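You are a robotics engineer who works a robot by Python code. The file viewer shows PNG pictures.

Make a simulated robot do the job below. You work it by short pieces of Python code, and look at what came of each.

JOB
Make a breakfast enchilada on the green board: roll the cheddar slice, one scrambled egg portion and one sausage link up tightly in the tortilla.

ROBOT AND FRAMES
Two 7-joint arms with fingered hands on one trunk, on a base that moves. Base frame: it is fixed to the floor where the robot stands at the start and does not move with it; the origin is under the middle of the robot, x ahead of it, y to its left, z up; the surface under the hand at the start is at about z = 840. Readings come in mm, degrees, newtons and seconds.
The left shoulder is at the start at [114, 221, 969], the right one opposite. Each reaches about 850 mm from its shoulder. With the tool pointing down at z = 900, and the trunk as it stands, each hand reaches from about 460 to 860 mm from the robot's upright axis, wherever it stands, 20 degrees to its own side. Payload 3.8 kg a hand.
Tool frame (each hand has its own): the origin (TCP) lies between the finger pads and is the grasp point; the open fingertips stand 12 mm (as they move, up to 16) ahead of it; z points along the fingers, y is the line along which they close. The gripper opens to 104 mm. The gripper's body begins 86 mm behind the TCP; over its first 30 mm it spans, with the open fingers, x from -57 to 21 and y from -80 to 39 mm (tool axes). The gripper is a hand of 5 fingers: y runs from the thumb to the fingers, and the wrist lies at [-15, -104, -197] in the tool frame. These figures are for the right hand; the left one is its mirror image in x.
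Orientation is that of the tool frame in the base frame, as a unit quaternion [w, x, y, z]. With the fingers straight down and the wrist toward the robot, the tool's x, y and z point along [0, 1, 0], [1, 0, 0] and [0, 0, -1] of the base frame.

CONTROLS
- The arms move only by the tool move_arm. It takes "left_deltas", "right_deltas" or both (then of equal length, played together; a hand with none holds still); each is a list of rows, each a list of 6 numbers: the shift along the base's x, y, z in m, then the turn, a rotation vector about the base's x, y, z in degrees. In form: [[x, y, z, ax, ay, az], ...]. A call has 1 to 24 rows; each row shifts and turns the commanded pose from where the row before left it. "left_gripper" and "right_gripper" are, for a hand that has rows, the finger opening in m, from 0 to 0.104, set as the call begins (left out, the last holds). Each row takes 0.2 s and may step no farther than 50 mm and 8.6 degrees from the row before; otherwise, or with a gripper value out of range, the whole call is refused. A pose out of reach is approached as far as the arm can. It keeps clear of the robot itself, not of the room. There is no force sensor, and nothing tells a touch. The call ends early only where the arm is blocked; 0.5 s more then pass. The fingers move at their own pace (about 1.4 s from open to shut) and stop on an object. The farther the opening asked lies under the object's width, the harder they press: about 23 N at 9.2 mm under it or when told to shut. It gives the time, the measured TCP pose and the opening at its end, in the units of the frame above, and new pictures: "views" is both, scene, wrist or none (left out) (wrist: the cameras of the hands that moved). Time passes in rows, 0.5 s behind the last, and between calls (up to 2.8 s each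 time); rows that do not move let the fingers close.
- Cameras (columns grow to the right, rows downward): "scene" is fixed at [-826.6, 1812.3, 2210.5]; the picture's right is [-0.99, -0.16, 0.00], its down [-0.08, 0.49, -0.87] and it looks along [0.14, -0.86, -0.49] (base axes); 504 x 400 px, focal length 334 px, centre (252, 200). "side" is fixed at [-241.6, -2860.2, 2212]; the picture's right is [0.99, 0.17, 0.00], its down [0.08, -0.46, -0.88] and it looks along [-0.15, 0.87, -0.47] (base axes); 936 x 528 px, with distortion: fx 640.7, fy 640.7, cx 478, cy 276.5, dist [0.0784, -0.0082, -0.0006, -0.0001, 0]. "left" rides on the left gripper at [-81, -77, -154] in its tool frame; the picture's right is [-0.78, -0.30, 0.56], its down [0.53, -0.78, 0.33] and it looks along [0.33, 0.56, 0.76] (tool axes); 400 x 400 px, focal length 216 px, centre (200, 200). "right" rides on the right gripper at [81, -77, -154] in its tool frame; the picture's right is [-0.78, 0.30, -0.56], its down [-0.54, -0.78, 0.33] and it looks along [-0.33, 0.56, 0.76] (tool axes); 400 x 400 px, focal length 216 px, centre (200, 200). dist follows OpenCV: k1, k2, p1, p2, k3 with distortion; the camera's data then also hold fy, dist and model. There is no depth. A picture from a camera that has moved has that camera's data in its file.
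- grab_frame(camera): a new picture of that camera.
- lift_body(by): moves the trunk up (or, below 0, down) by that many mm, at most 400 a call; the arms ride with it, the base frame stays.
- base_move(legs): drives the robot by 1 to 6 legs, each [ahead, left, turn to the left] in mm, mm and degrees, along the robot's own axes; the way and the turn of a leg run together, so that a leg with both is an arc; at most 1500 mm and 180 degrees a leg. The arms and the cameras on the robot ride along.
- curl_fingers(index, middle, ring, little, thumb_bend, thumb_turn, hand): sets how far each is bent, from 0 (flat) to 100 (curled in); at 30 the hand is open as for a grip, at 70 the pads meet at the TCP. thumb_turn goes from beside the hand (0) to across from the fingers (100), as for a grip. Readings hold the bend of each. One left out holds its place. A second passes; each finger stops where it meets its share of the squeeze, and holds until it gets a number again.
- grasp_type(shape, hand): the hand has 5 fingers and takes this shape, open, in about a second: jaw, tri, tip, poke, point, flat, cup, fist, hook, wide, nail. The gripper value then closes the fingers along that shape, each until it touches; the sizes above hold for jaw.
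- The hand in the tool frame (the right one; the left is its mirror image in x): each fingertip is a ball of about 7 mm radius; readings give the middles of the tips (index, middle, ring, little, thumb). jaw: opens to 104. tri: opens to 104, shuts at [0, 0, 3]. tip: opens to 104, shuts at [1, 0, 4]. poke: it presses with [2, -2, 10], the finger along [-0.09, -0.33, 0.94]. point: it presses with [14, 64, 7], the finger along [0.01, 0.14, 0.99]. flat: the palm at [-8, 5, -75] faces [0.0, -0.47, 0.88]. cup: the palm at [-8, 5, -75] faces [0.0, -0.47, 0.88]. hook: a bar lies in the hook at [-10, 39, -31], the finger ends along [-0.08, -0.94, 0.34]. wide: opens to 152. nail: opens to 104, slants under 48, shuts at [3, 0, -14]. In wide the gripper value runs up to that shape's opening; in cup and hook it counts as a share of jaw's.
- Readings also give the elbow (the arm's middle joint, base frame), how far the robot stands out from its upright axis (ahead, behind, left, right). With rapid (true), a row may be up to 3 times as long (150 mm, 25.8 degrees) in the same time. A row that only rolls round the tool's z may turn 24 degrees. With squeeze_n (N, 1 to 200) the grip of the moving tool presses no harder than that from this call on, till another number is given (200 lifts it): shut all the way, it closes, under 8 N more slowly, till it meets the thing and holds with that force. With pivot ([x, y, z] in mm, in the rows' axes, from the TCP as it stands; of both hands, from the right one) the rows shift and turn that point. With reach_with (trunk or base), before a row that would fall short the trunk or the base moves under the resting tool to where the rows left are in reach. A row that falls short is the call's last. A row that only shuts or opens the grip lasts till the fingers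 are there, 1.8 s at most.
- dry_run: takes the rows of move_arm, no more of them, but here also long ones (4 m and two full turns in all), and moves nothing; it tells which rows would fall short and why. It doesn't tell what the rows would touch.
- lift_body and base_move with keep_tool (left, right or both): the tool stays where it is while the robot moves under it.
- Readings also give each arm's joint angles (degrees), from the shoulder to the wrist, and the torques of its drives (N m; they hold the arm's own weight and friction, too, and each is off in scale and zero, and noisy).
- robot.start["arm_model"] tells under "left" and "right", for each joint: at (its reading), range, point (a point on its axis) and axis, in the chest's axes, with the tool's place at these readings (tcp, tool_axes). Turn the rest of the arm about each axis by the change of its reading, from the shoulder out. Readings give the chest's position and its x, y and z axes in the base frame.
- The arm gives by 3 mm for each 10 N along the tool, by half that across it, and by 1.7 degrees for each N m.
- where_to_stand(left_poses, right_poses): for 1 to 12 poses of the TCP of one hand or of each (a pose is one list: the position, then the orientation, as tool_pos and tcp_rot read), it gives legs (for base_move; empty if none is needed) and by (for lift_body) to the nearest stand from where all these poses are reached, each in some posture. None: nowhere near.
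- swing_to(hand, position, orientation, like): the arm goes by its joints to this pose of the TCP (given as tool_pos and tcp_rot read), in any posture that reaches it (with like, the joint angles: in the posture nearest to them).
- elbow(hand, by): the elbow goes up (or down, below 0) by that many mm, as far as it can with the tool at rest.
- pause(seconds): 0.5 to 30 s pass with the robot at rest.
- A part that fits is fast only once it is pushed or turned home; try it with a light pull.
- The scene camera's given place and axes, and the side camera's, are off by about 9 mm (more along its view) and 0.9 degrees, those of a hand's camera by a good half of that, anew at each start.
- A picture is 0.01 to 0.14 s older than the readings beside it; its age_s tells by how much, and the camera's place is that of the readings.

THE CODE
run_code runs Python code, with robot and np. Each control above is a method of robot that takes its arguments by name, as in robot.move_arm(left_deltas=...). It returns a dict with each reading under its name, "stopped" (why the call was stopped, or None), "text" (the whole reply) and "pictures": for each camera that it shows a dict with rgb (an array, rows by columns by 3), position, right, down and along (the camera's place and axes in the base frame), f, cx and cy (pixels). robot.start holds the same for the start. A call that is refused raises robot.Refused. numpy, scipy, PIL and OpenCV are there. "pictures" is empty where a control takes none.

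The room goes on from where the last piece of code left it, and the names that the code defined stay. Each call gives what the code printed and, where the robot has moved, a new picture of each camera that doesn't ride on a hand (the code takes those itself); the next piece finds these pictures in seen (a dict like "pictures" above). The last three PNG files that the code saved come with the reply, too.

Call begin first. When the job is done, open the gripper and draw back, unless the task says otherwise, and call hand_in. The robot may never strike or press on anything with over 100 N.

Request:
begin()

```text
The code runs in /workdir/runs/start0.
time_s: 0.0
left_tool_pos: [534.9, 93.3, 1099.7]
left_tcp_rot: [0.0, 0.708, 0.707, 0.0]
left_grip_width: 103.8
left_shape: jaw
left_bend: [30.0, 30.0, 30.0, 30.0, 30.0, 97.0]
left_fingertips: [[-5.6, 57.8, 3.0], [10.9, 58.3, 4.0], [27.5, 60.3, 0.4], [43.4, 56.9, -18.6], [-0.6, -59.3, 2.1]]
left_joint angles: [131.8, 29.3, -56.4, 93.3, 75.4, -115.2, 56.4]
left_joint torques: [12.4, -1.2, 5.71, -2.61, -0.57, 0.32, 0.13]
left_elbow: [360.8, 339.3, 1079.9]
right_tool_pos: [449.4, -322.4, 1116.9]
right_tcp_rot: [0.0, 0.707, 0.707, 0.0]
right_grip_width: 103.6
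right_shape: jaw
right_bend: [30.0, 30.0, 30.0, 30.0, 30.0, 97.0]
right_fingertips: [[5.7, 58.1, 3.1], [-10.8, 59.2, 4.4], [-28.0, 58.6, 0.1], [-42.8, 57.2, -19.8], [0.4, -59.4, 1.9]]
right_joint angles: [32.2, 118.8, 35.3, 103.4, 116.1, -89.3, 28.2]
right_joint torques: [5.29, 7.64, 5.51, -3.73, -0.31, 0.67, 0.02]
right_elbow: [107.4, -468.9, 1126.3]
trunk travel left (down, up): [-75.0, 381.0]
robot x, y, heading: [-1.1, 0.4, 0.1]
stands out: [612.0, 316.0, 421.0, 546.0]
chest position: [76.7, 0.1, 983.8]
chest axes: [[0.9295, 0.0, -0.3689], [0.0, 1.0, 0.0001], [0.3689, 0.0, 0.9295]]
at 0 s; pictures: scene, side
```

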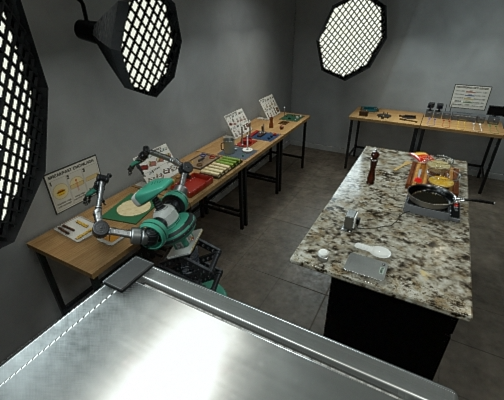

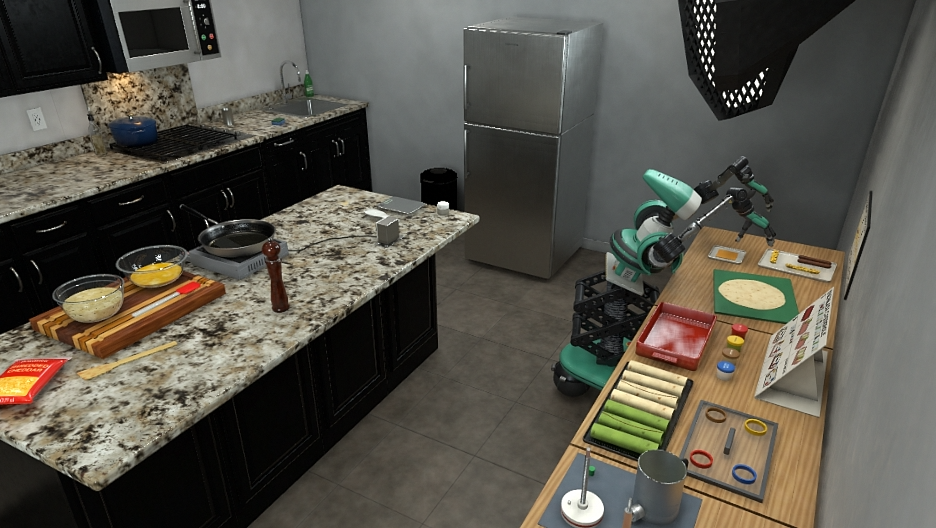

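```python
from PIL import Image
import cv2
def save(p,name,scale=2,crop=None):
    a=p['rgb'] if isinstance(p,dict) else p
    im=Image.fromarray(a)
    if crop: im=im.crop(crop)
    im=im.resize((int(im.width*scale),int(im.height*scale)),Image.LANCZOS)
    im.save(name)
L=robot.grab_frame(camera='left'); R=robot.grab_frame(camera='right')
print(L.keys()); print(L['text'])
pl=L['pictures']['left']; pr=R['pictures']['right']
print({k:v for k,v in pl.items() if k!='rgb'})
print({k:v for k,v in pr.items() if k!='rgb'})
save(pl,'l.png',2.5); save(pr,'r.png',2.5)
save(robot.start['pictures']['side'],'s.png',4,(660,150,900,350))
print(robot.start['arm_model'])
```

```text
dict_keys(['stopped', 'text', 'taken', 'pictures'])
taken
{'position': array([ 457.7,   11.9, 1254.7]), 'right': array([-0.2964, -0.7753, -0.5577]), 'down': array([-0.776 ,  0.536 , -0.3327]), 'along': array([ 0.5568,  0.3342, -0.7605]), 'f': 216.0, 'cx': 200.0, 'cy': 200.0, 'age_s': 0.022}
{'position': array([ 373. , -240.6, 1270.6]), 'right': array([ 0.2966, -0.7763,  0.5563]), 'down': array([-0.7775, -0.5345, -0.3314]), 'along': array([ 0.5546, -0.3342, -0.7621]), 'f': 216.0, 'cx': 200.0, 'cy': 200.0, 'age_s': 0.048}
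{'left': {'at': [131.8, 29.31, -56.43, 93.33, 75.4, -115.17, 56.39], 'range': [[-66.0, 170.0], [-23.0, 147.0], [-147.0, 147.0], [2.0, 144.0], [-164.0, 164.0], [-115.0, 115.0], [-172.0, 172.0]], 'point': [[39.6, 152.1, 0.1], [39.6, 221.2, 0.1], [96.5, 264.0, 51.1], [227.4, 342.6, 190.2], [235.8, 276.7, 276.6], [213.0, 108.6, 421.4], [259.9, 108.6, 392.8]], 'axis': [[0.0, -1.0, 0.0], [-0.6668, 0.0, 0.7452], [-0.6498, -0.4896, -0.5814], [0.7573, -0.4822, -0.4404], [0.1023, 0.7537, -0.6492], [-0.4333, -0.5537, -0.7111], [-0.8539, -0.0001, 0.5204]], 'slides': [False, False, False, False, False, False, False], 'tcp': [382.8, 93.6, 276.6], 'tool_axes': [[-0.0002, 1.0, -0.0001], [0.9295, 0.0002, 0.3688], [0.3688, 0.0, -0.9295]]}, 'right': {'at': [32.16, 118.78, 35.32, 103.38, 116.13, -89.31, 28.24], 'range': [[-66.0, 170.0], [-23.0, 147.0], [-147.0, 147.0], [2.0, 144.0], [-164.0, 164.0], [-115.0, 115.0], [-172.0, 172.0]], 'point': [[39.6, -152.0, 0.2], [39.6, -221.0, 0.2], [17.1, -297.8, 35.9], [-22.8, -468.7, 144.7], [21.8, -442.4, 240.6], [126.4, -336.7, 406.9], [173.3, -336.7, 378.3]], 'axis': [[0.0, -1.0, 0.0], [-0.8464, 0.0, -0.5325], [-0.2564, -0.8764, 0.4076], [-0.8702, 0.3929, 0.2973], [0.4686, 0.4736, 0.7457], [0.2466, -0.8807, 0.4044], [0.8539, 0.0001, -0.5205]], 'slides': [False, False, False, False, False, False, False], 'tcp': [296.2, -321.7, 262.1], 'tool_axes': [[-0.0003, 1.0, -0.0004], [0.9296, 0.0004, 0.3687], [0.3687, -0.0002, -0.9296]]}}
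at 0 s; pictures: l.png, r.png, s.png
```

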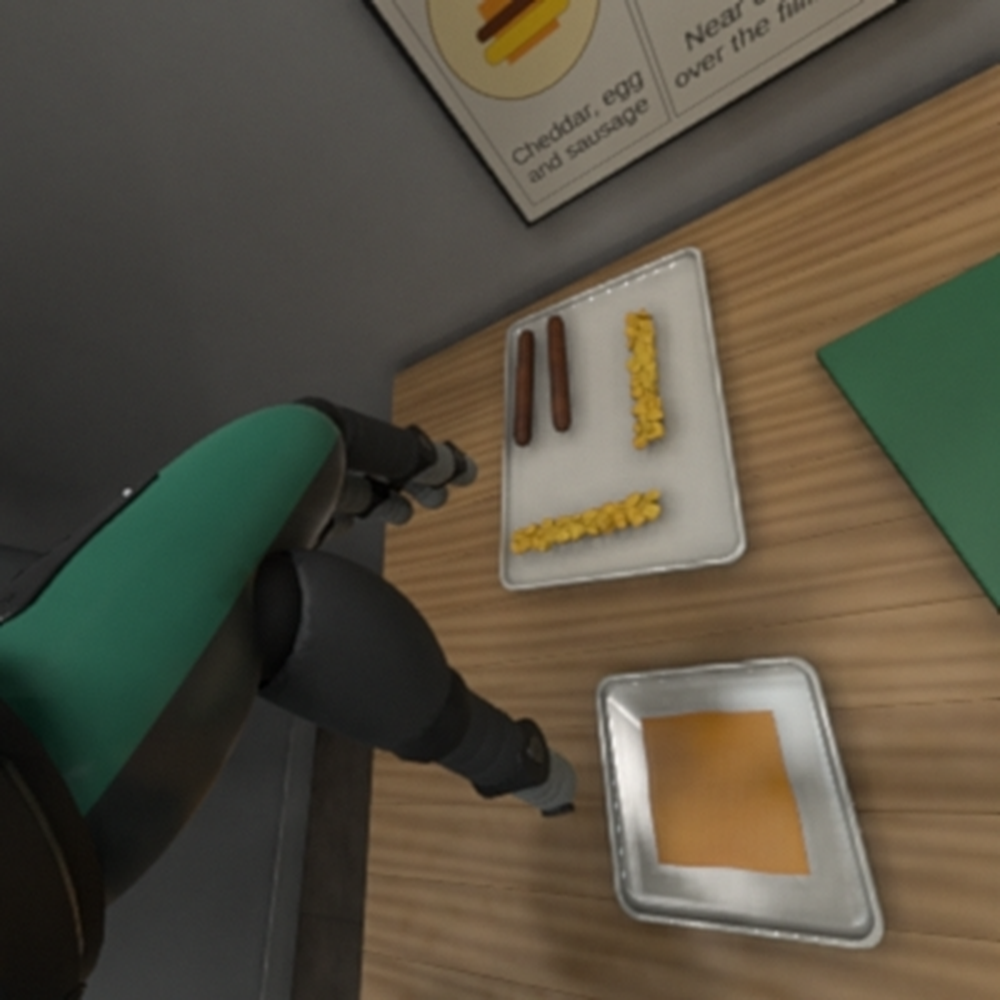

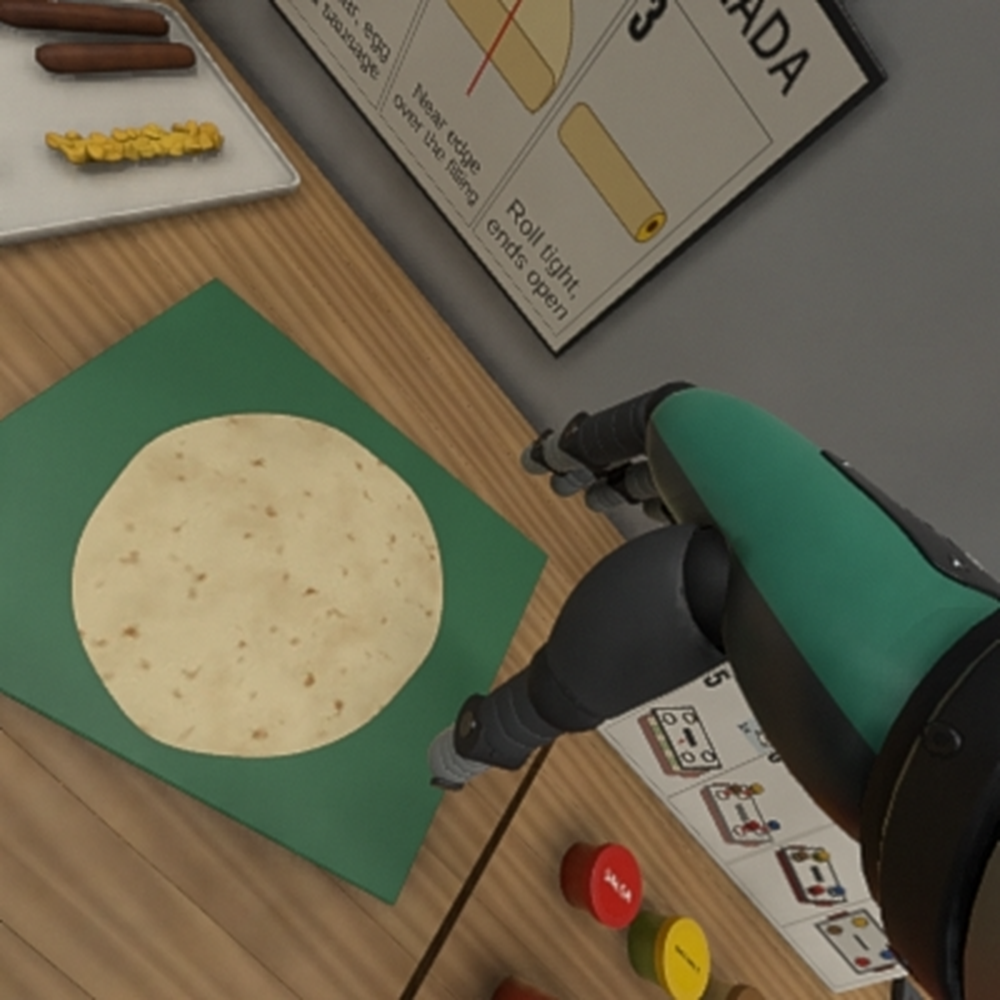

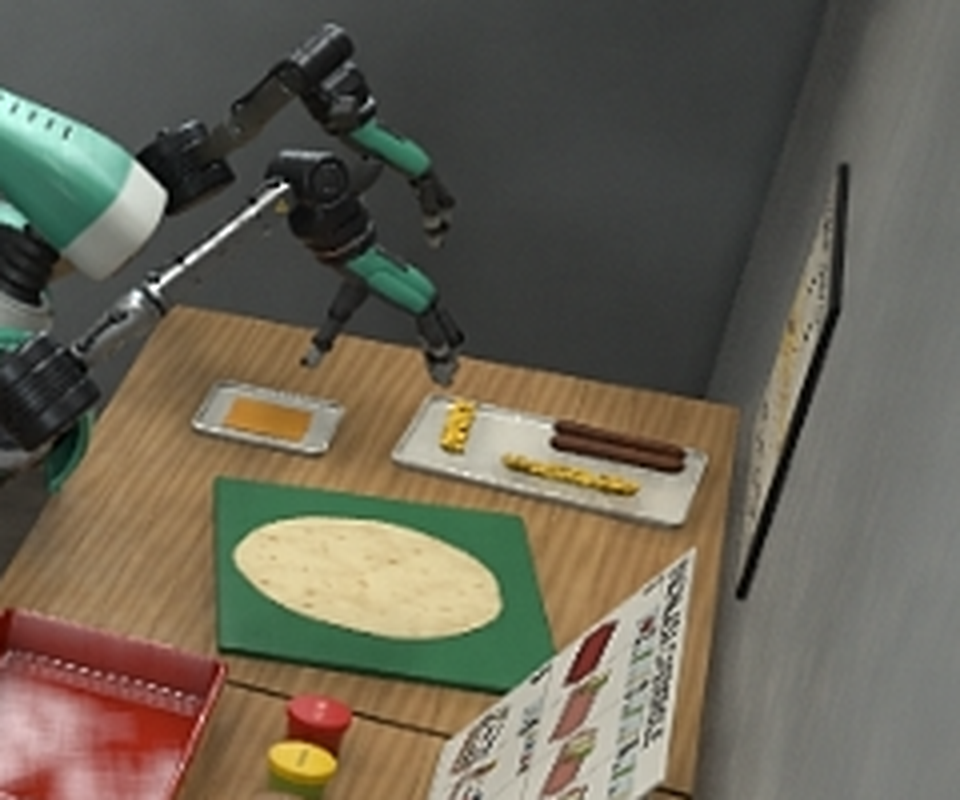

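```python
from scipy.spatial.transform import Rotation as Rot
def ray(p,u,v):
    if 'dist' in p:
        K=np.array([[p['f'],0,p['cx']],[0,p.get('fy',p['f']),p['cy']],[0,0,1]])
        x,y=cv2.undistortPoints(np.array([[[u,v]]],float),K,np.array(p['dist'],float))[0,0]
    else:
        x,y=(u-p['cx'])/p['f'],(v-p['cy'])/p['f']
    d=np.array(p['along'])+x*np.array(p['right'])+y*np.array(p['down'])
    return np.array(p['position'],float),d/np.linalg.norm(d)
def bp(p,u,v,z):
    o,d=ray(p,u,v); return o+d*(z-o[2])/d[2]
def proj(p,P):
    P=np.asarray(P,float); q=P-np.array(p['position'])
    x=q@np.array(p['right']);y=q@np.array(p['down']);z=q@np.array(p['along'])
    x=x/z;y=y/z
    if 'dist' in p:
        k1,k2,p1,p2,k3=p['dist'];r2=x*x+y*y;s=1+k1*r2+k2*r2*r2+k3*r2**3
        x,y=x*s+2*p1*x*y+p2*(r2+2*x*x),y*s+p1*(r2+2*y*y)+2*p2*x*y
    return np.stack([p['cx']+p['f']*x,p['cy']+p.get('fy',p['f'])*y],-1)
def tri(obs):
    A=np.zeros((3,3));b=np.zeros(3)
    for p,u,v in obs:
        o,d=ray(p,u,v);M=np.eye(3)-np.outer(d,d);A+=M;b+=M@o
    X=np.linalg.solve(A,b)
    return X,[np.round(proj(p,X)-[u,v],1) for p,u,v in obs]
def ortho(p,z,xr,yr,s=2,grid=50,name=None):
    # image: up=+x, left=+y
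    H=int((xr[1]-xr[0])*s);W=int((yr[1]-yr[0])*s)
    X=xr[1]-(np.arange(H)+.5)/s;Y=yr[1]-(np.arange(W)+.5)/s
    XX,YY=np.meshgrid(X,Y,indexing='ij')
    uv=proj(p,np.stack([XX,YY,np.full_like(XX,z)],-1)).astype(np.float32)-0.5
    im=cv2.remap(p['rgb'],uv[...,0],uv[...,1],cv2.INTER_CUBIC).copy()
    if grid:
        ov=im.copy()
        for x in range(int(np.ceil(xr[0]/grid)*grid),int(xr[1])+1,grid):
            r=int((xr[1]-x)*s);cv2.line(ov,(0,r),(W,r),(0,255,255),1);cv2.putText(im,str(x),(2,r-2),0,0.45,(255,255,255),1);cv2.putText(ov,str(x),(2,r-2),0,0.45,(255,255,255),1)
        for y in range(int(np.ceil(yr[0]/grid)*grid),int(yr[1])+1,grid):
            c=int((yr[1]-y)*s);cv2.line(ov,(c,0),(c,H),(0,255,255),1);cv2.putText(im,str(y),(c+2,12),0,0.45,(255,255,255),1);cv2.putText(ov,str(y),(c+2,12),0,0.45,(255,255,255),1)
        im=cv2.addWeighted(im,0.7,ov,0.3,0)
    if name: Image.fromarray(im).save(name)
    return im
ortho(pl,843,(350,1000),(-150,400),1.6,name='ol.png')
ortho(pr,848,(350,1000),(-500,200),1.5,name='or.png')
ps=robot.start['pictures']['side']
print({k:v for k,v in ps.items() if k!='rgb'})
ortho(ps,843,(250,1050),(-600,500),1,grid=100,name='os.png')
print('board corner',tri([(pl,818/2.5,354/2.5),(pr,217/2.5,278/2.5)]))
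print('tray corner',tri([(pl,700/2.5,249/2.5),(pr,299/2.5,186/2.5)]))
print('egg far',tri([(pl,640/2.5,311/2.5),(pr,222/2.5,135/2.5)]))
```

```text
{'position': array([ -241.6, -2860.2,  2212. ]), 'right': array([0.9856, 0.1694, 0.    ]), 'down': array([ 0.0796, -0.4633, -0.8826]), 'along': array([-0.1495,  0.8699, -0.4701]), 'f': 640.7, 'cx': 478.0, 'cy': 276.5, 'fy': 640.7, 'dist': array([ 0.0784, -0.0082, -0.0006, -0.0001,  0.    ]), 'model': 'radial', 'age_s': 0.096}
board corner (array([ 709.90263401, -101.62269011,  835.43231995]), [array([-0.5, -1.6]), array([-1.2,  0.9])])
tray corner (array([873.6768046 , -92.17912966, 836.5949919 ]), [array([-0. , -0.1]), array([-0.1,  0.1])])
egg far (array([856.53976229, -17.23010304, 838.55041168]), [array([-0.3, -0.6]), array([-0.5,  0.5])])
at 0 s; pictures: ol.png, or.png, os.png
```

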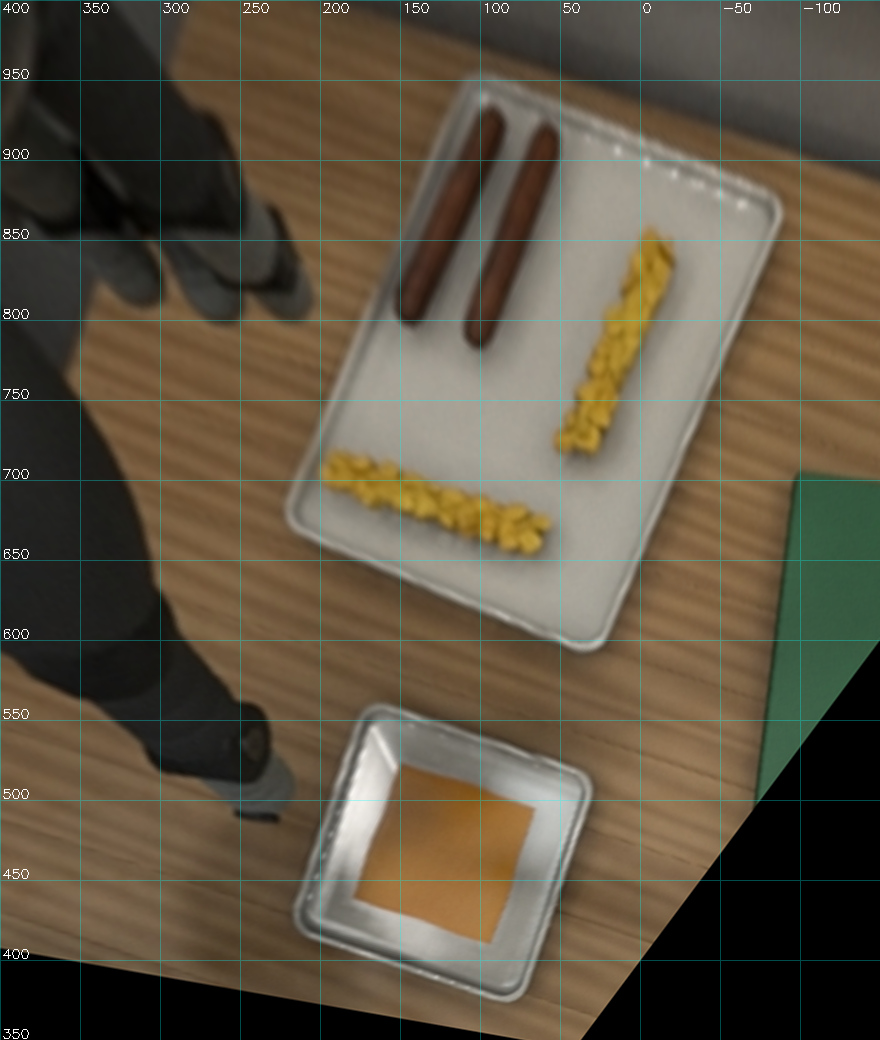

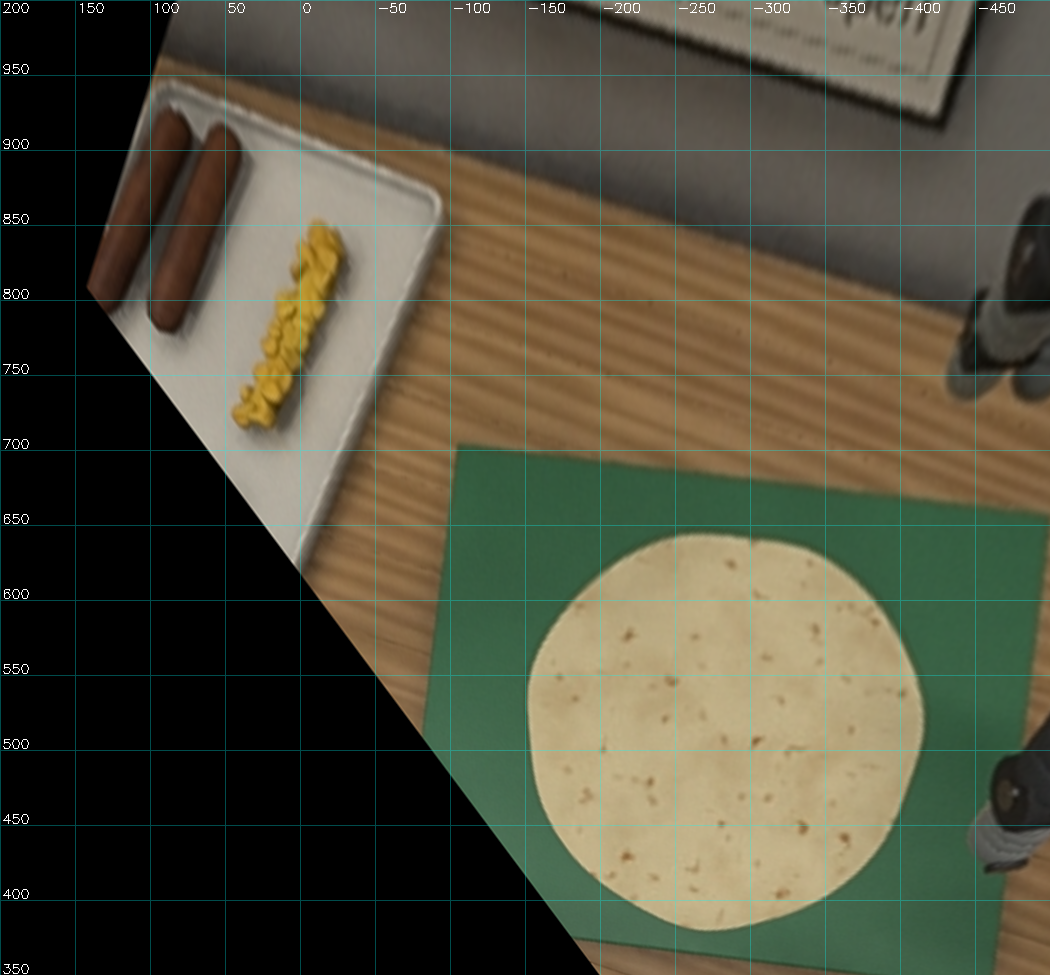

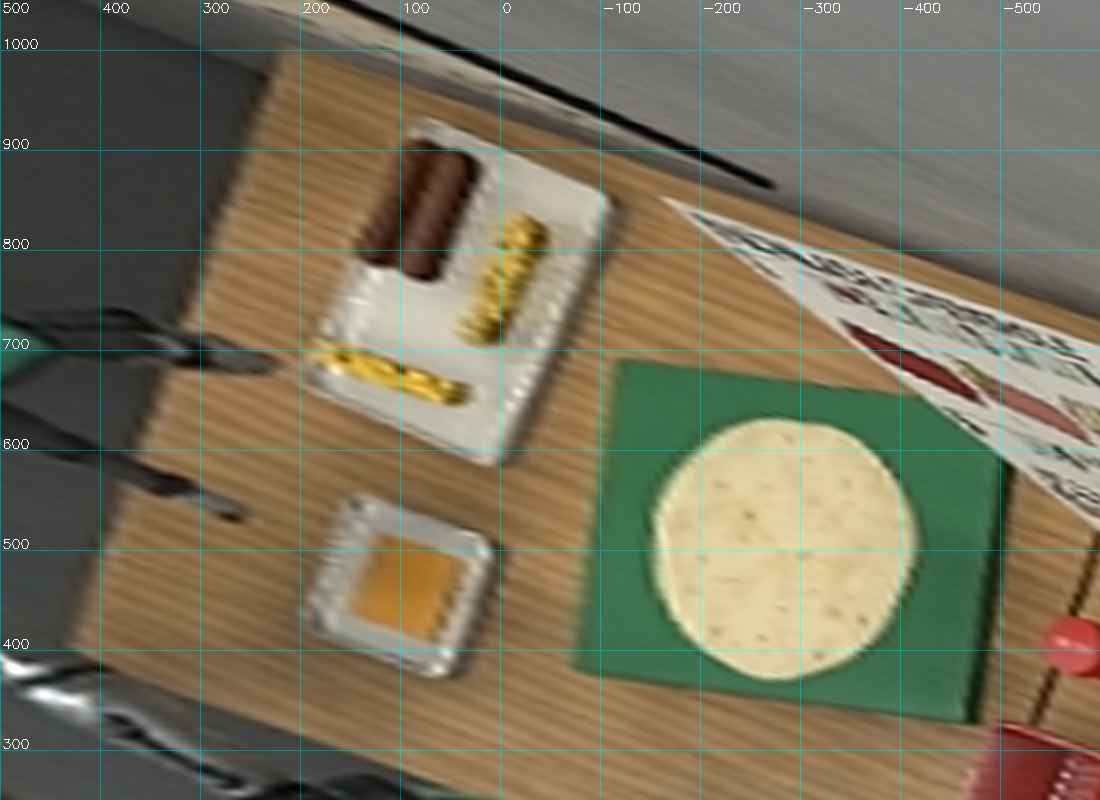

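```python
ST={'last':robot.start}
def q2R(q): return Rot.from_quat([q[1],q[2],q[3],q[0]])
def R2q(R):
    x,y,z,w=R.as_quat(); return [w,x,y,z]
CMD={}
def upd(r):
    if 'left_tool_pos' in r: ST['last']=r
    return r
def meas(h):
    r=ST['last']; return np.array(r[h+'_tool_pos'],float),q2R(r[h+'_tcp_rot'])
def sync():
    for h in('left','right'): CMD[h]=meas(h)
sync()
RD=Rot.from_matrix(np.array([[0,1,0],[1,0,0],[0,0,-1]],float).T)
def Rz(a): return Rot.from_euler('z',a,degrees=True)
def Ry(a): return Rot.from_euler('y',a,degrees=True)
def Rx(a): return Rot.from_euler('x',a,degrees=True)
def nsteps(p0,R0,p1,R1,step,astep):
    return max(1,int(np.ceil(np.linalg.norm(np.array(p1)-p0)/step-1e-6)),int(np.ceil(np.degrees((R1*R0.inv()).magnitude())/astep-1e-6)))
def mkrows(p0,R0,p1,R1,n):
    dp=(np.array(p1,float)-p0)/n/1000; dr=np.degrees((R1*R0.inv()).as_rotvec())/n
    return [list(map(float,np.r_[dp,dr])) for _ in range(n)]
def brief(r,hs=('left','right')):
    for h in hs:
        p,R=meas(h)
        e=(CMD[h][1]*R.inv())
        print(h,'pos',np.round(p,1),'err',np.round(p-CMD[h][0],1),'aerr',np.round(-np.degrees(e.as_rotvec()),1),'w',r[h+'_grip_width'],'t',r['time_s'],'stop',r['stopped'])
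def go(h,p=None,R=None,step=30,astep=7,grip=None,quiet=False,**kw):
    p0,R0=CMD[h]
    p=p0 if p is None else np.array(p,float); R=R0 if R is None else R
    n=nsteps(p0,R0,p,R,step,astep); rows=mkrows(p0,R0,p,R,n)
    if grip is not None: kw[h+'_gripper']=grip/1000
    for i in range(0,n,24):
        r=upd(robot.move_arm(**{h+'_deltas':rows[i:i+24]},**kw))
        if r['stopped']: 
            print('STOPPED',r['stopped']); print(r['text']); CMD[h]=meas(h); return r
    CMD[h]=(p,R)
    if not quiet: brief(r,(h,))
    return r
def cam(h): return robot.grab_frame(camera=h)['pictures'][h]
r=go('right',[470,-290,1150],Rz(25)*Ry(-30)*RD)
print(r['text'])
p=cam('right'); save(p,'r.png',2.5)
```

```text
right pos [ 468.3 -290.8 1151.5] err [-1.7 -0.8  1.5] aerr [-0.1 -0.1  0.1] w 103.6 t 1.7 stop None
time_s: 1.7
left_tool_pos: [534.7, 93.4, 1100.0]
left_tcp_rot: [0.0, 0.708, 0.707, 0.0]
left_grip_width: 103.8
left_shape: jaw
left_bend: [30.0, 30.0, 30.0, 30.0, 30.0, 97.0]
left_fingertips: [[-5.6, 57.8, 3.0], [10.9, 58.3, 4.0], [27.5, 60.3, 0.4], [43.4, 56.9, -18.6], [-0.6, -59.3, 2.1]]
left_joint angles: [131.8, 29.3, -56.4, 93.3, 75.4, -115.2, 56.4]
left_joint torques: [12.48, -1.31, 5.67, -2.56, -0.6, 0.33, 0.13]
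left_elbow: [360.8, 339.3, 1079.9]
right_tool_pos: [468.3, -290.8, 1151.5]
right_tcp_rot: [0.14, 0.518, 0.815, 0.218]
right_grip_width: 103.6
right_shape: jaw
right_bend: [30.0, 30.0, 30.0, 30.0, 30.0, 97.0]
right_fingertips: [[5.7, 58.1, 3.1], [-10.8, 59.2, 4.4], [-28.0, 58.6, 0.1], [-42.8, 57.2, -19.8], [0.4, -59.4, 1.9]]
right_joint angles: [37.9, 96.7, 39.1, 113.5, 111.6, -69.5, 11.7]
right_joint torques: [5.65, 8.6, 5.48, -2.57, -0.23, 1.07, -0.05]
right_elbow: [120.6, -507.0, 1026.5]
right joints allow a turn about the tool's z of: [150.0, -120.0]
trunk travel left (down, up): [-75.0, 381.0]
robot x, y, heading: [-1.1, 0.4, 0.1]
stands out: [611.0, 316.0, 421.0, 577.0]
chest position: [76.7, 0.1, 983.8]
chest axes: [[0.9295, 0.0, -0.3689], [0.0, 1.0, 0.0], [0.3689, 0.0, 0.9295]]
at 2 s; pictures: scene, side, r.png
```

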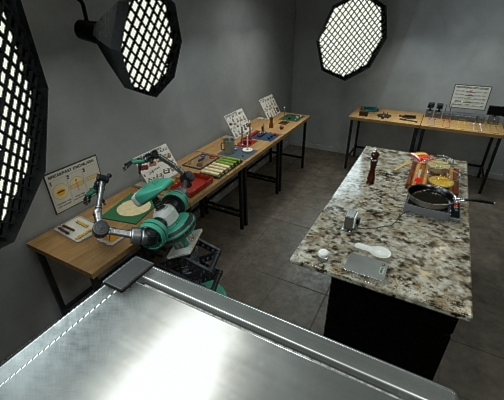

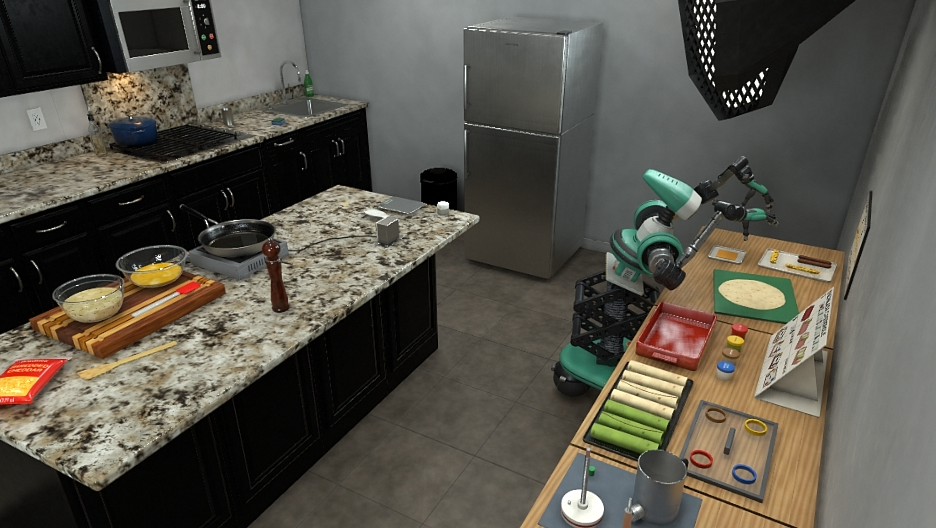

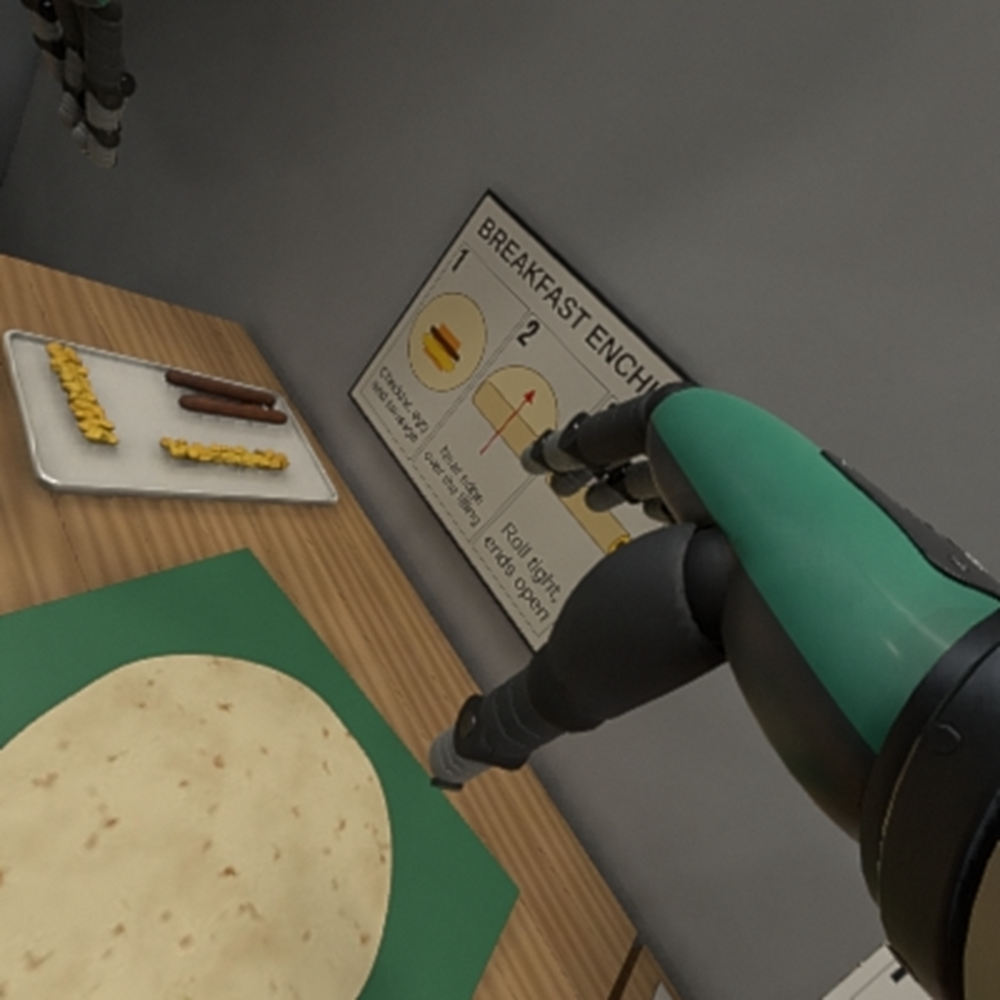

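```python
SHOTS=[]
def shot(h,tag=''):
    p=cam(h); pos,R=meas(h)
    d=dict(p); d['h']=h; d['tp']=pos; d['tR']=R; d['tag']=tag; SHOTS.append(d); return d
shot('right');shot('left')
for pos,R in [([500,-340,1050],RD),([520,-330,980],Rz(25)*RD),([540,-330,980],Rz(-25)*Ry(10)*RD),([520,-380,1000],Rx(-15)*RD),([560,-300,1020],Rz(10)*Rx(15)*Ry(15)*RD),([480,-400,1050],RD)]:
    r=go('right',pos,R); shot('right')
ims=[s['rgb'] for s in SHOTS[2:8]]
Image.fromarray(np.vstack([np.hstack(ims[:3]),np.hstack(ims[3:])])).save('a.png')
```

```text
right pos [ 500.6 -339.9 1048.1] err [ 0.6  0.1 -1.9] aerr [-0.1  0.2 -0. ] w 103.6 t 3.4 stop None
right pos [ 519.6 -330.8  980.5] err [-0.4 -0.8  0.5] aerr [-0.  -0.   0.1] w 103.6 t 4.7 stop None
right pos [ 539.7 -328.2  980. ] err [-0.3  1.8  0. ] aerr [ 0.1  0.1 -0. ] w 103.6 t 6.8 stop None
right pos [ 520.2 -378.7  999.7] err [ 0.2  1.3 -0.3] aerr [-0.1 -0.3  0.2] w 103.6 t 8.2 stop None
right pos [ 559.8 -298.2 1021.4] err [-0.2  1.8  1.4] aerr [ 0.2 -0.2  0.3] w 103.6 t 9.7 stop None
right pos [ 480.9 -401.9 1049.3] err [ 0.9 -1.9 -0.7] aerr [-0.1 -0.2 -0. ] w 103.6 t 11.2 stop None
at 11 s; pictures: scene, side, a.png
```

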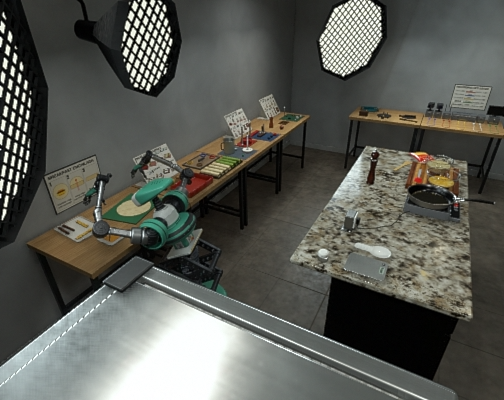

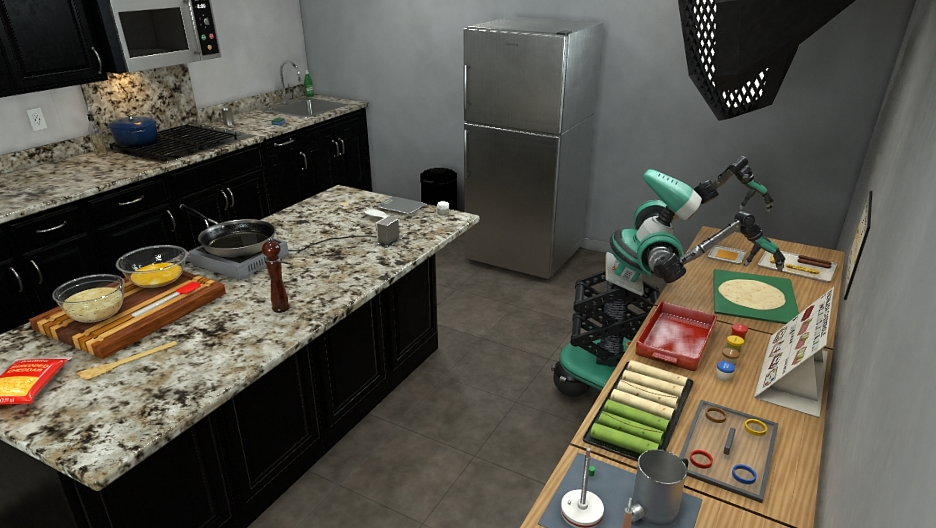

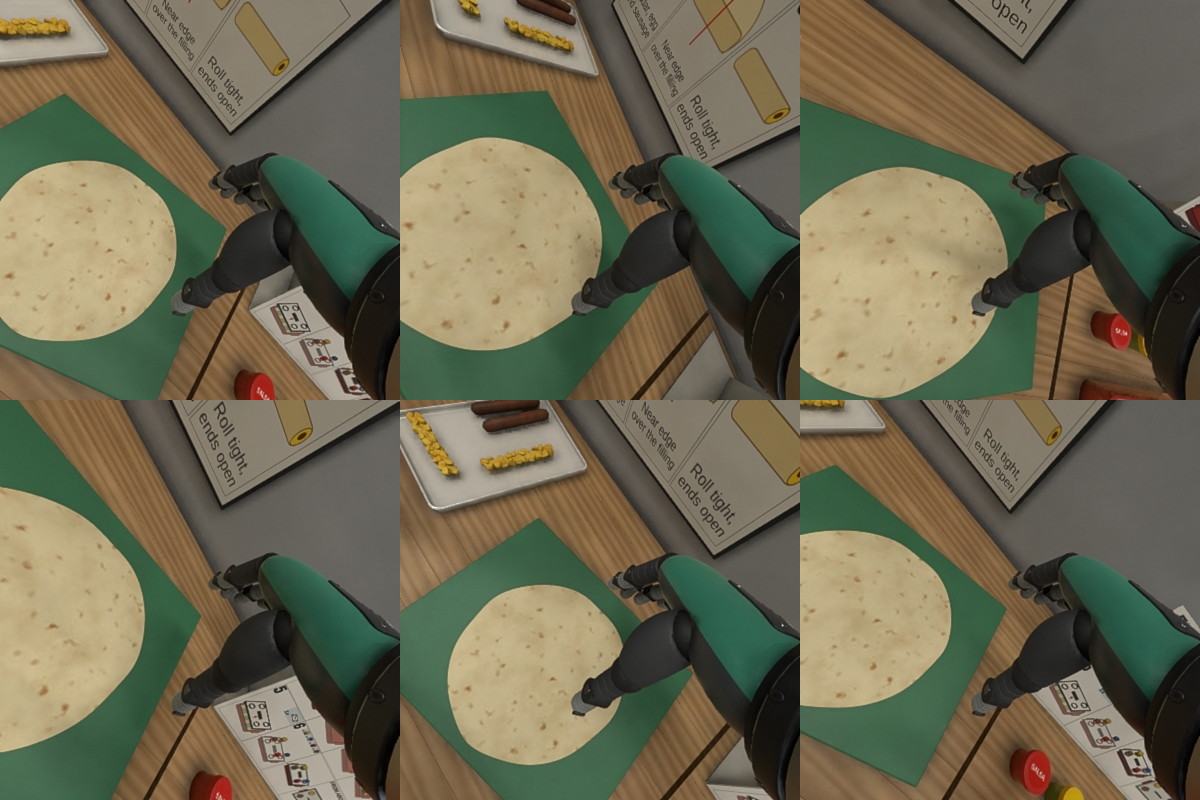

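```python
n0=len(SHOTS)
for pos,R in [([540,170,1030],RD),([520,170,970],Rz(-20)*RD),([540,170,960],Rz(20)*Ry(15)*RD),([680,170,980],Rz(-15)*RD),([680,80,1000],Rz(-30)*Rx(15)*RD),([560,-60,1020],Rz(-30)*Rx(-15)*RD)]:
    r=go('left',pos,R); shot('left')
    if r['stopped']: break
ims=[s['rgb'] for s in SHOTS[n0:n0+6]]
if len(ims)==6: Image.fromarray(np.vstack([np.hstack(ims[:3]),np.hstack(ims[3:])])).save('a.png')
save(SHOTS[n0+1],'b.png',2.5)
```

```text
left pos [ 540.4  169.  1030. ] err [ 0.4 -1.   0. ] aerr [-0.  -0.  -0.1] w 103.8 t 12.5 stop None
left pos [523.3 169.4 970.2] err [ 3.3 -0.6  0.2] aerr [-0.1 -0.3  0.2] w 103.8 t 13.6 stop None
left pos [541.3 169.8 959.5] err [ 1.3 -0.2 -0.5] aerr [0.  0.4 0. ] w 103.8 t 15.5 stop None
left pos [681.3 169.2 980.1] err [ 1.3 -0.8  0.1] aerr [ 0.1 -0.3 -0.1] w 103.8 t 17.2 stop None
left pos [680.3  81.1 999.8] err [ 0.3  1.1 -0.2] aerr [0.2 0.1 0.2] w 103.8 t 18.5 stop None
left pos [ 560.7  -60.5 1020.4] err [ 0.7 -0.5  0.4] aerr [0.2 0.1 0.1] w 103.8 t 20.9 stop None
at 21 s; pictures: scene, side, a.png, b.png
```

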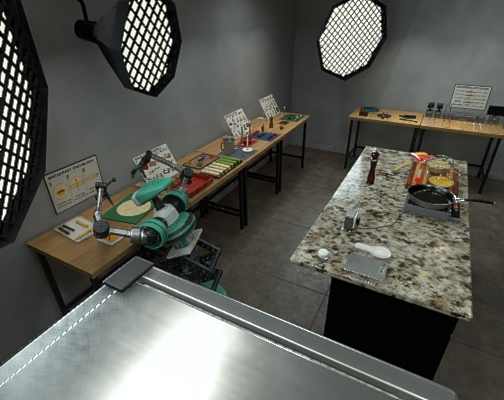

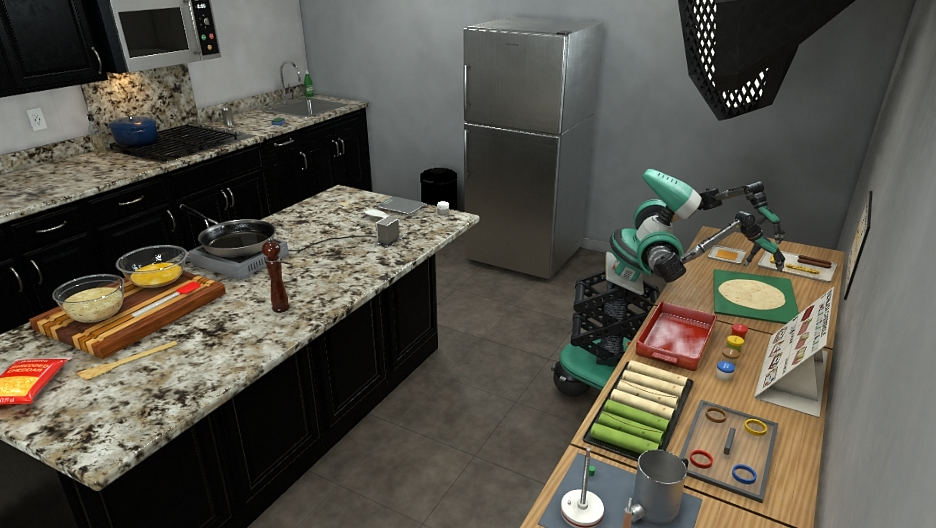

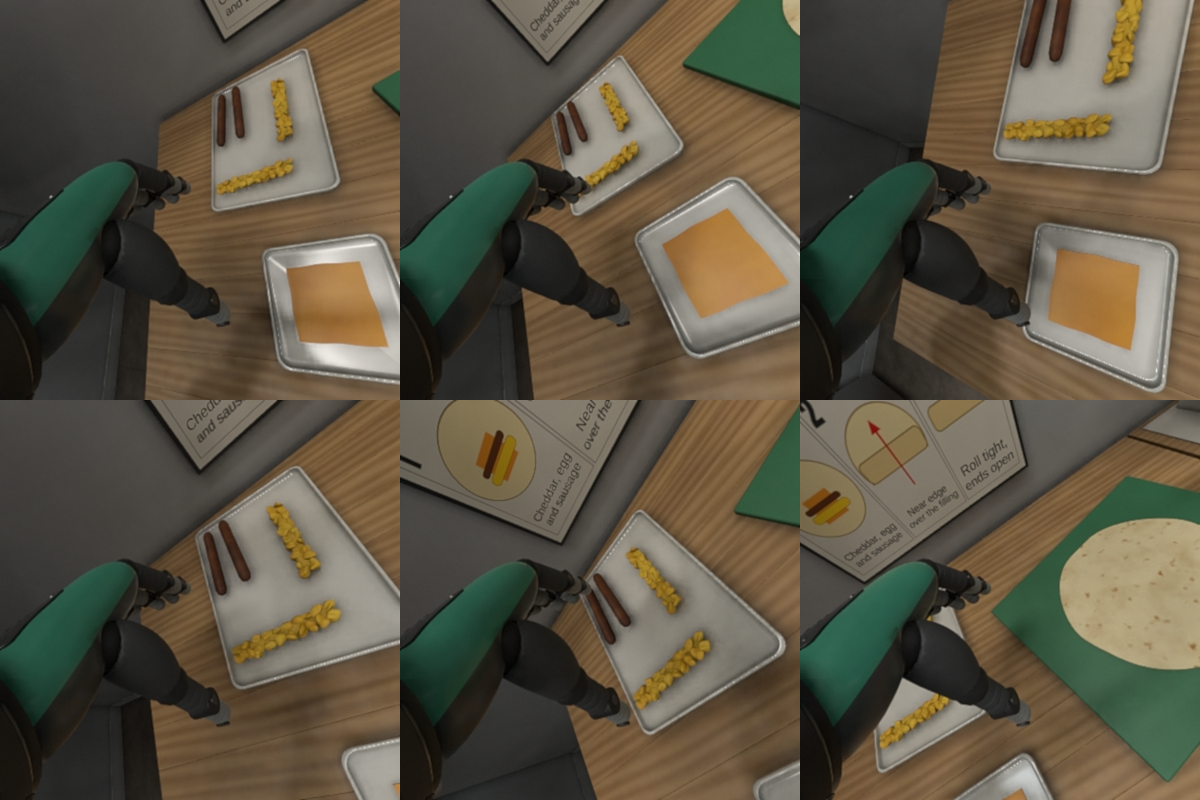

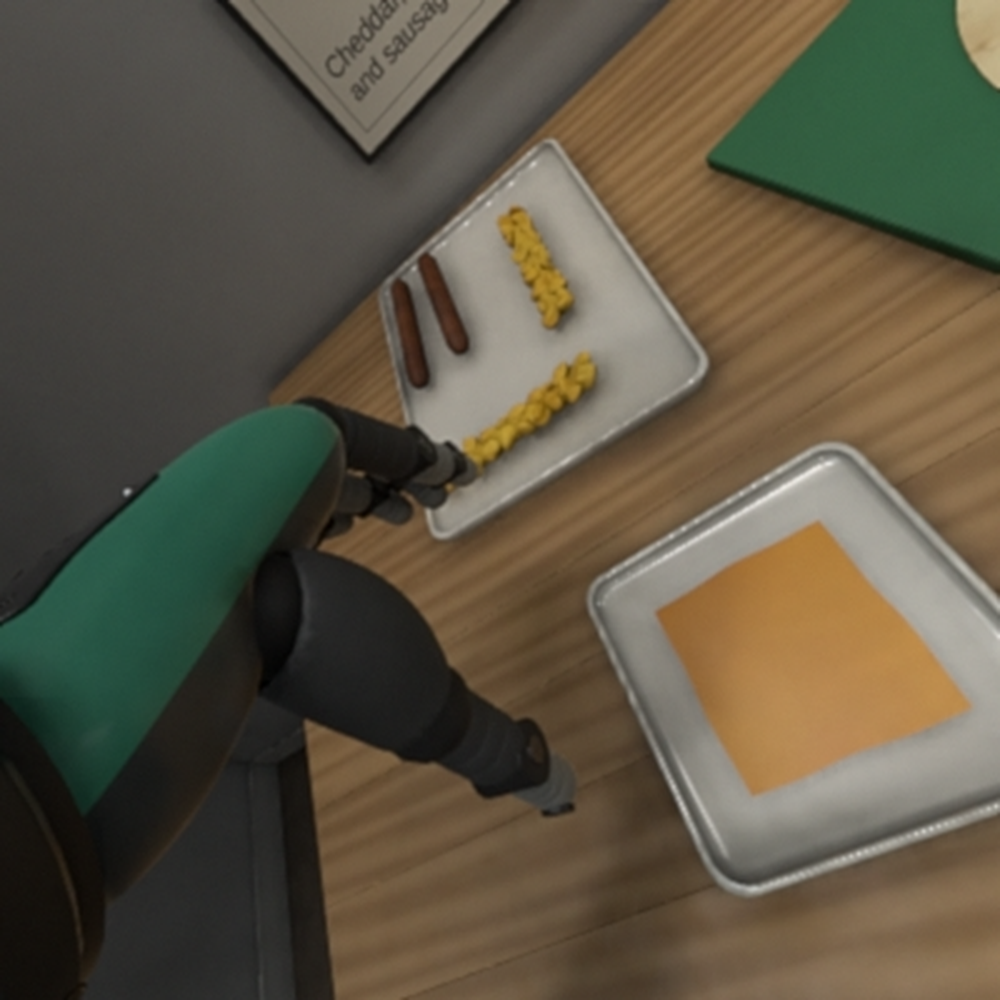

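```python
from scipy.optimize import least_squares
from scipy.sparse import lil_matrix
def handmask(h):
    m=np.full((400,400),255,np.uint8)
    poly=np.array([[203,170],[270,145],[400,225],[400,400],[335,400],[285,270],[185,325],[163,315],[165,285],[225,205],[203,195]])
    if h=='left': poly=poly.copy(); poly[:,0]=400-poly[:,0]
    cv2.fillPoly(m,[poly],0); return m
sift=cv2.SIFT_create(contrastThreshold=0.01)
def feats(s):
    g=cv2.cvtColor(cv2.resize(s['rgb'],None,fx=2,fy=2,interpolation=cv2.INTER_CUBIC),cv2.COLOR_RGB2GRAY)
    k,d=sift.detectAndCompute(g,cv2.resize(handmask(s['h']),None,fx=2,fy=2,interpolation=cv2.INTER_NEAREST))
    return (np.array([x.pt for x in k])+0.25)/2,d
for s in SHOTS: s['k'],s['d']=feats(s)
bf=cv2.BFMatcher()
M=[]
for i in range(len(SHOTS)):
    for j in range(i+1,len(SHOTS)):
        a,b=SHOTS[i],SHOTS[j]
        for m,n in bf.knnMatch(a['d'],b['d'],k=2):
            if m.distance<0.72*n.distance:
                ua,ub=a['k'][m.queryIdx],b['k'][m.trainIdx]
                X,e=tri([(a,*ua),(b,*ub)])
                if np.abs(e).max()<4 and 780<X[2]<1300 and 300<X[0]<1100 and abs(X[1])<800: M.append((i,j,ua,ub))
print(len(M))
cnt=np.zeros((len(SHOTS),)*2,int)
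for i,j,_,_ in M: cnt[i,j]+=1
print(cnt)
def camR(s): 
    A=np.array([s['right'],s['down'],s['along']]).T; return Rot.from_matrix(A)
def corr(s,c,extra=None):
    R=camR(s); d=dict(s)
    pos=np.array(s['position'])+R.apply(c[:3]); R2=R*Rot.from_rotvec(np.radians(c[3:6]))
    if extra is not None:
        pos=pos+extra[:3]; R2=Rot.from_rotvec(np.radians(extra[3:]))*R2
    A=R2.as_matrix(); d['position']=pos; d['right'],d['down'],d['along']=A[:,0],A[:,1],A[:,2]; return d
I=np.array([m[0] for m in M]);J=np.array([m[1] for m in M]);UA=np.array([m[2] for m in M]);UB=np.array([m[3] for m in M])
def geom(x):
    cs=[corr(s,x[:6] if s['h']=='left' else x[6:12],x[12+6*k:18+6*k]) for k,s in enumerate(SHOTS)]
    P=np.array([c['position'] for c in cs]);A=np.array([np.array([c['right'],c['down'],c['along']]).T for c in cs])
    def rays(ix,U):
        d=np.einsum('nij,nj->ni',A[ix],np.c_[(U-200)/216,np.ones(len(U))]); return d/np.linalg.norm(d,axis=1)[:,None]
    da,db=rays(I,UA),rays(J,UB); w=P[J]-P[I]
    n=np.cross(da,db); nn=np.linalg.norm(n,axis=1)
    ta=np.einsum('ni,ni->n',np.cross(w,db),n)/nn**2; tb=np.einsum('ni,ni->n',np.cross(w,da),n)/nn**2
    dist=np.einsum('ni,ni->n',w,n)/nn
    X=(P[I]+da*ta[:,None]+P[J]+db*tb[:,None])/2
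    return dist/np.sqrt(ta**2+tb**2)*216,X,nn
def res(x):
    e,X,nn=geom(x); e=e/0.3
    e=np.sign(e)*np.sqrt(np.log1p(e**2))
    pri=np.r_[x[:12]/np.tile([4,4,4,.6,.6,.6],2),x[12:]/np.tile([.4,.4,.4,.08,.08,.08],len(SHOTS))]
    return np.r_[e,pri]
sol=least_squares(res,np.zeros(12+6*len(SHOTS)))
print(np.round(sol.x[:12],2)); print(np.round(np.sqrt(np.diag(np.linalg.inv(sol.jac.T@sol.jac)))[:12],2))
print(np.round(sol.x[12:].reshape(-1,6),2))
e,X,nn=geom(sol.x); print(np.median(np.abs(e)),np.median(np.abs(geom(0*sol.x)[0])))
ok=(np.abs(e)<.5)&(nn>0.15)
t=ok&(np.hypot(X[:,0]-510,X[:,1]+280)<120); print('tortilla',t.sum(),np.percentile(X[t,2],[10,25,50,75,90]))
t=ok&(X[:,0]<650)&(X[:,1]>-60)&(X[:,1]<20); print('table',t.sum(),np.percentile(X[t,2],[10,25,50,75,90]) if t.sum() else 0)
```

```text
4965
[[  0  27  93 134  39  49 104  73  21   9   3  11  14  92]
 [  0   0  12   5   7   6  22   8  98  55  29  40 106  43]
 [  0   0   0 258 119 222 298 432  15   8   0  14  13  57]
 [  0   0   0   0  67 177 307 172  12   4   1  11   6  56]
 [  0   0   0   0   0  65  78  93   3   2   0   5   5  23]
 [  0   0   0   0   0   0 113 280   2   6   0   0   3  38]
 [  0   0   0   0   0   0   0 150  10  10   2  17  20  42]
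 [  0   0   0   0   0   0   0   0   7   7   0  10  10  38]
 [  0   0   0   0   0   0   0   0   0  95  59  72  53   9]
 [  0   0   0   0   0   0   0   0   0   0  13  45  58   9]
 [  0   0   0   0   0   0   0   0   0   0   0  24  35  16]
 [  0   0   0   0   0   0   0   0   0   0   0   0  48   8]
 [  0   0   0   0   0   0   0   0   0   0   0   0   0  33]
 [  0   0   0   0   0   0   0   0   0   0   0   0   0   0]]
[ 4.32  0.23  1.1   0.06  0.18  0.47 -3.51  3.62 -4.65 -0.34 -0.42  0.39]
[0.75 0.63 0.69 0.08 0.09 0.08 0.6  0.51 0.61 0.08 0.08 0.07]
[[-0.31 -0.3  -0.14  0.03  0.16 -0.08]
 [ 0.07 -0.26 -0.28 -0.12  0.08  0.01]
 [ 0.96  0.78  0.57  0.07 -0.07 -0.02]
 [ 0.31  0.56  0.28 -0.01 -0.11 -0.04]
 [ 0.02  0.35 -0.18 -0.    0.    0.04]
 [-0.44 -1.09  0.18 -0.05  0.08  0.01]
 [ 0.18 -0.06 -0.19 -0.05 -0.04  0.06]
 [-0.77 -0.08 -0.51  0.09 -0.02  0.04]
 [-0.07  0.12  0.19  0.01 -0.01 -0.03]
 [ 0.25  0.13 -0.37  0.08  0.04  0.03]
 [-0.08 -0.12  0.2  -0.    0.02  0.01]
 [ 0.08  0.19 -0.38  0.08  0.01  0.01]
 [-0.16 -0.14  0.44 -0.04 -0.02 -0.06]
 [-0.04 -0.08  0.2  -0.06 -0.1   0.05]]
0.09472772198745505 0.723764231178859
tortilla 910 [850.08069868 850.66590895 851.03974432 851.45916372 852.09776584]
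table 23 [832.8858547  835.00259776 837.89727046 841.07879573 844.82785508]
at 21 s; pictures: none, as the robot has not moved
```

```python
CAL={'left':sol.x[:6].copy(),'right':sol.x[6:12].copy()}
CS=[corr(s,CAL[s['h']],sol.x[12+6*k:18+6*k]) for k,s in enumerate(SHOTS)]
def shot(h,tag=''):
    p=cam(h); pos,R=meas(h)
    d=dict(p); d['h']=h; d['tp']=pos; d['tR']=R; d['tag']=tag; d=corr(d,CAL[h]); CS.append(d); return d
a=ortho(CS[9],843,(360,580),(10,230),4,grid=20);b=ortho(CS[10],843,(360,580),(10,230),4,grid=20)
Image.fromarray(np.hstack([a,b])).save('a.png')
a=ortho(CS[11],850,(580,980),(-110,240),2.4,grid=50);b=ortho(CS[6],850,(580,980),(-110,240),2.4,grid=50)
Image.fromarray(np.hstack([a,b])).save('b.png')
ortho(CS[6],851,(330,730),(-520,-40),2.2,grid=50,name='c.png')
```

```text
at 21 s; pictures: a.png, b.png, c.png
```

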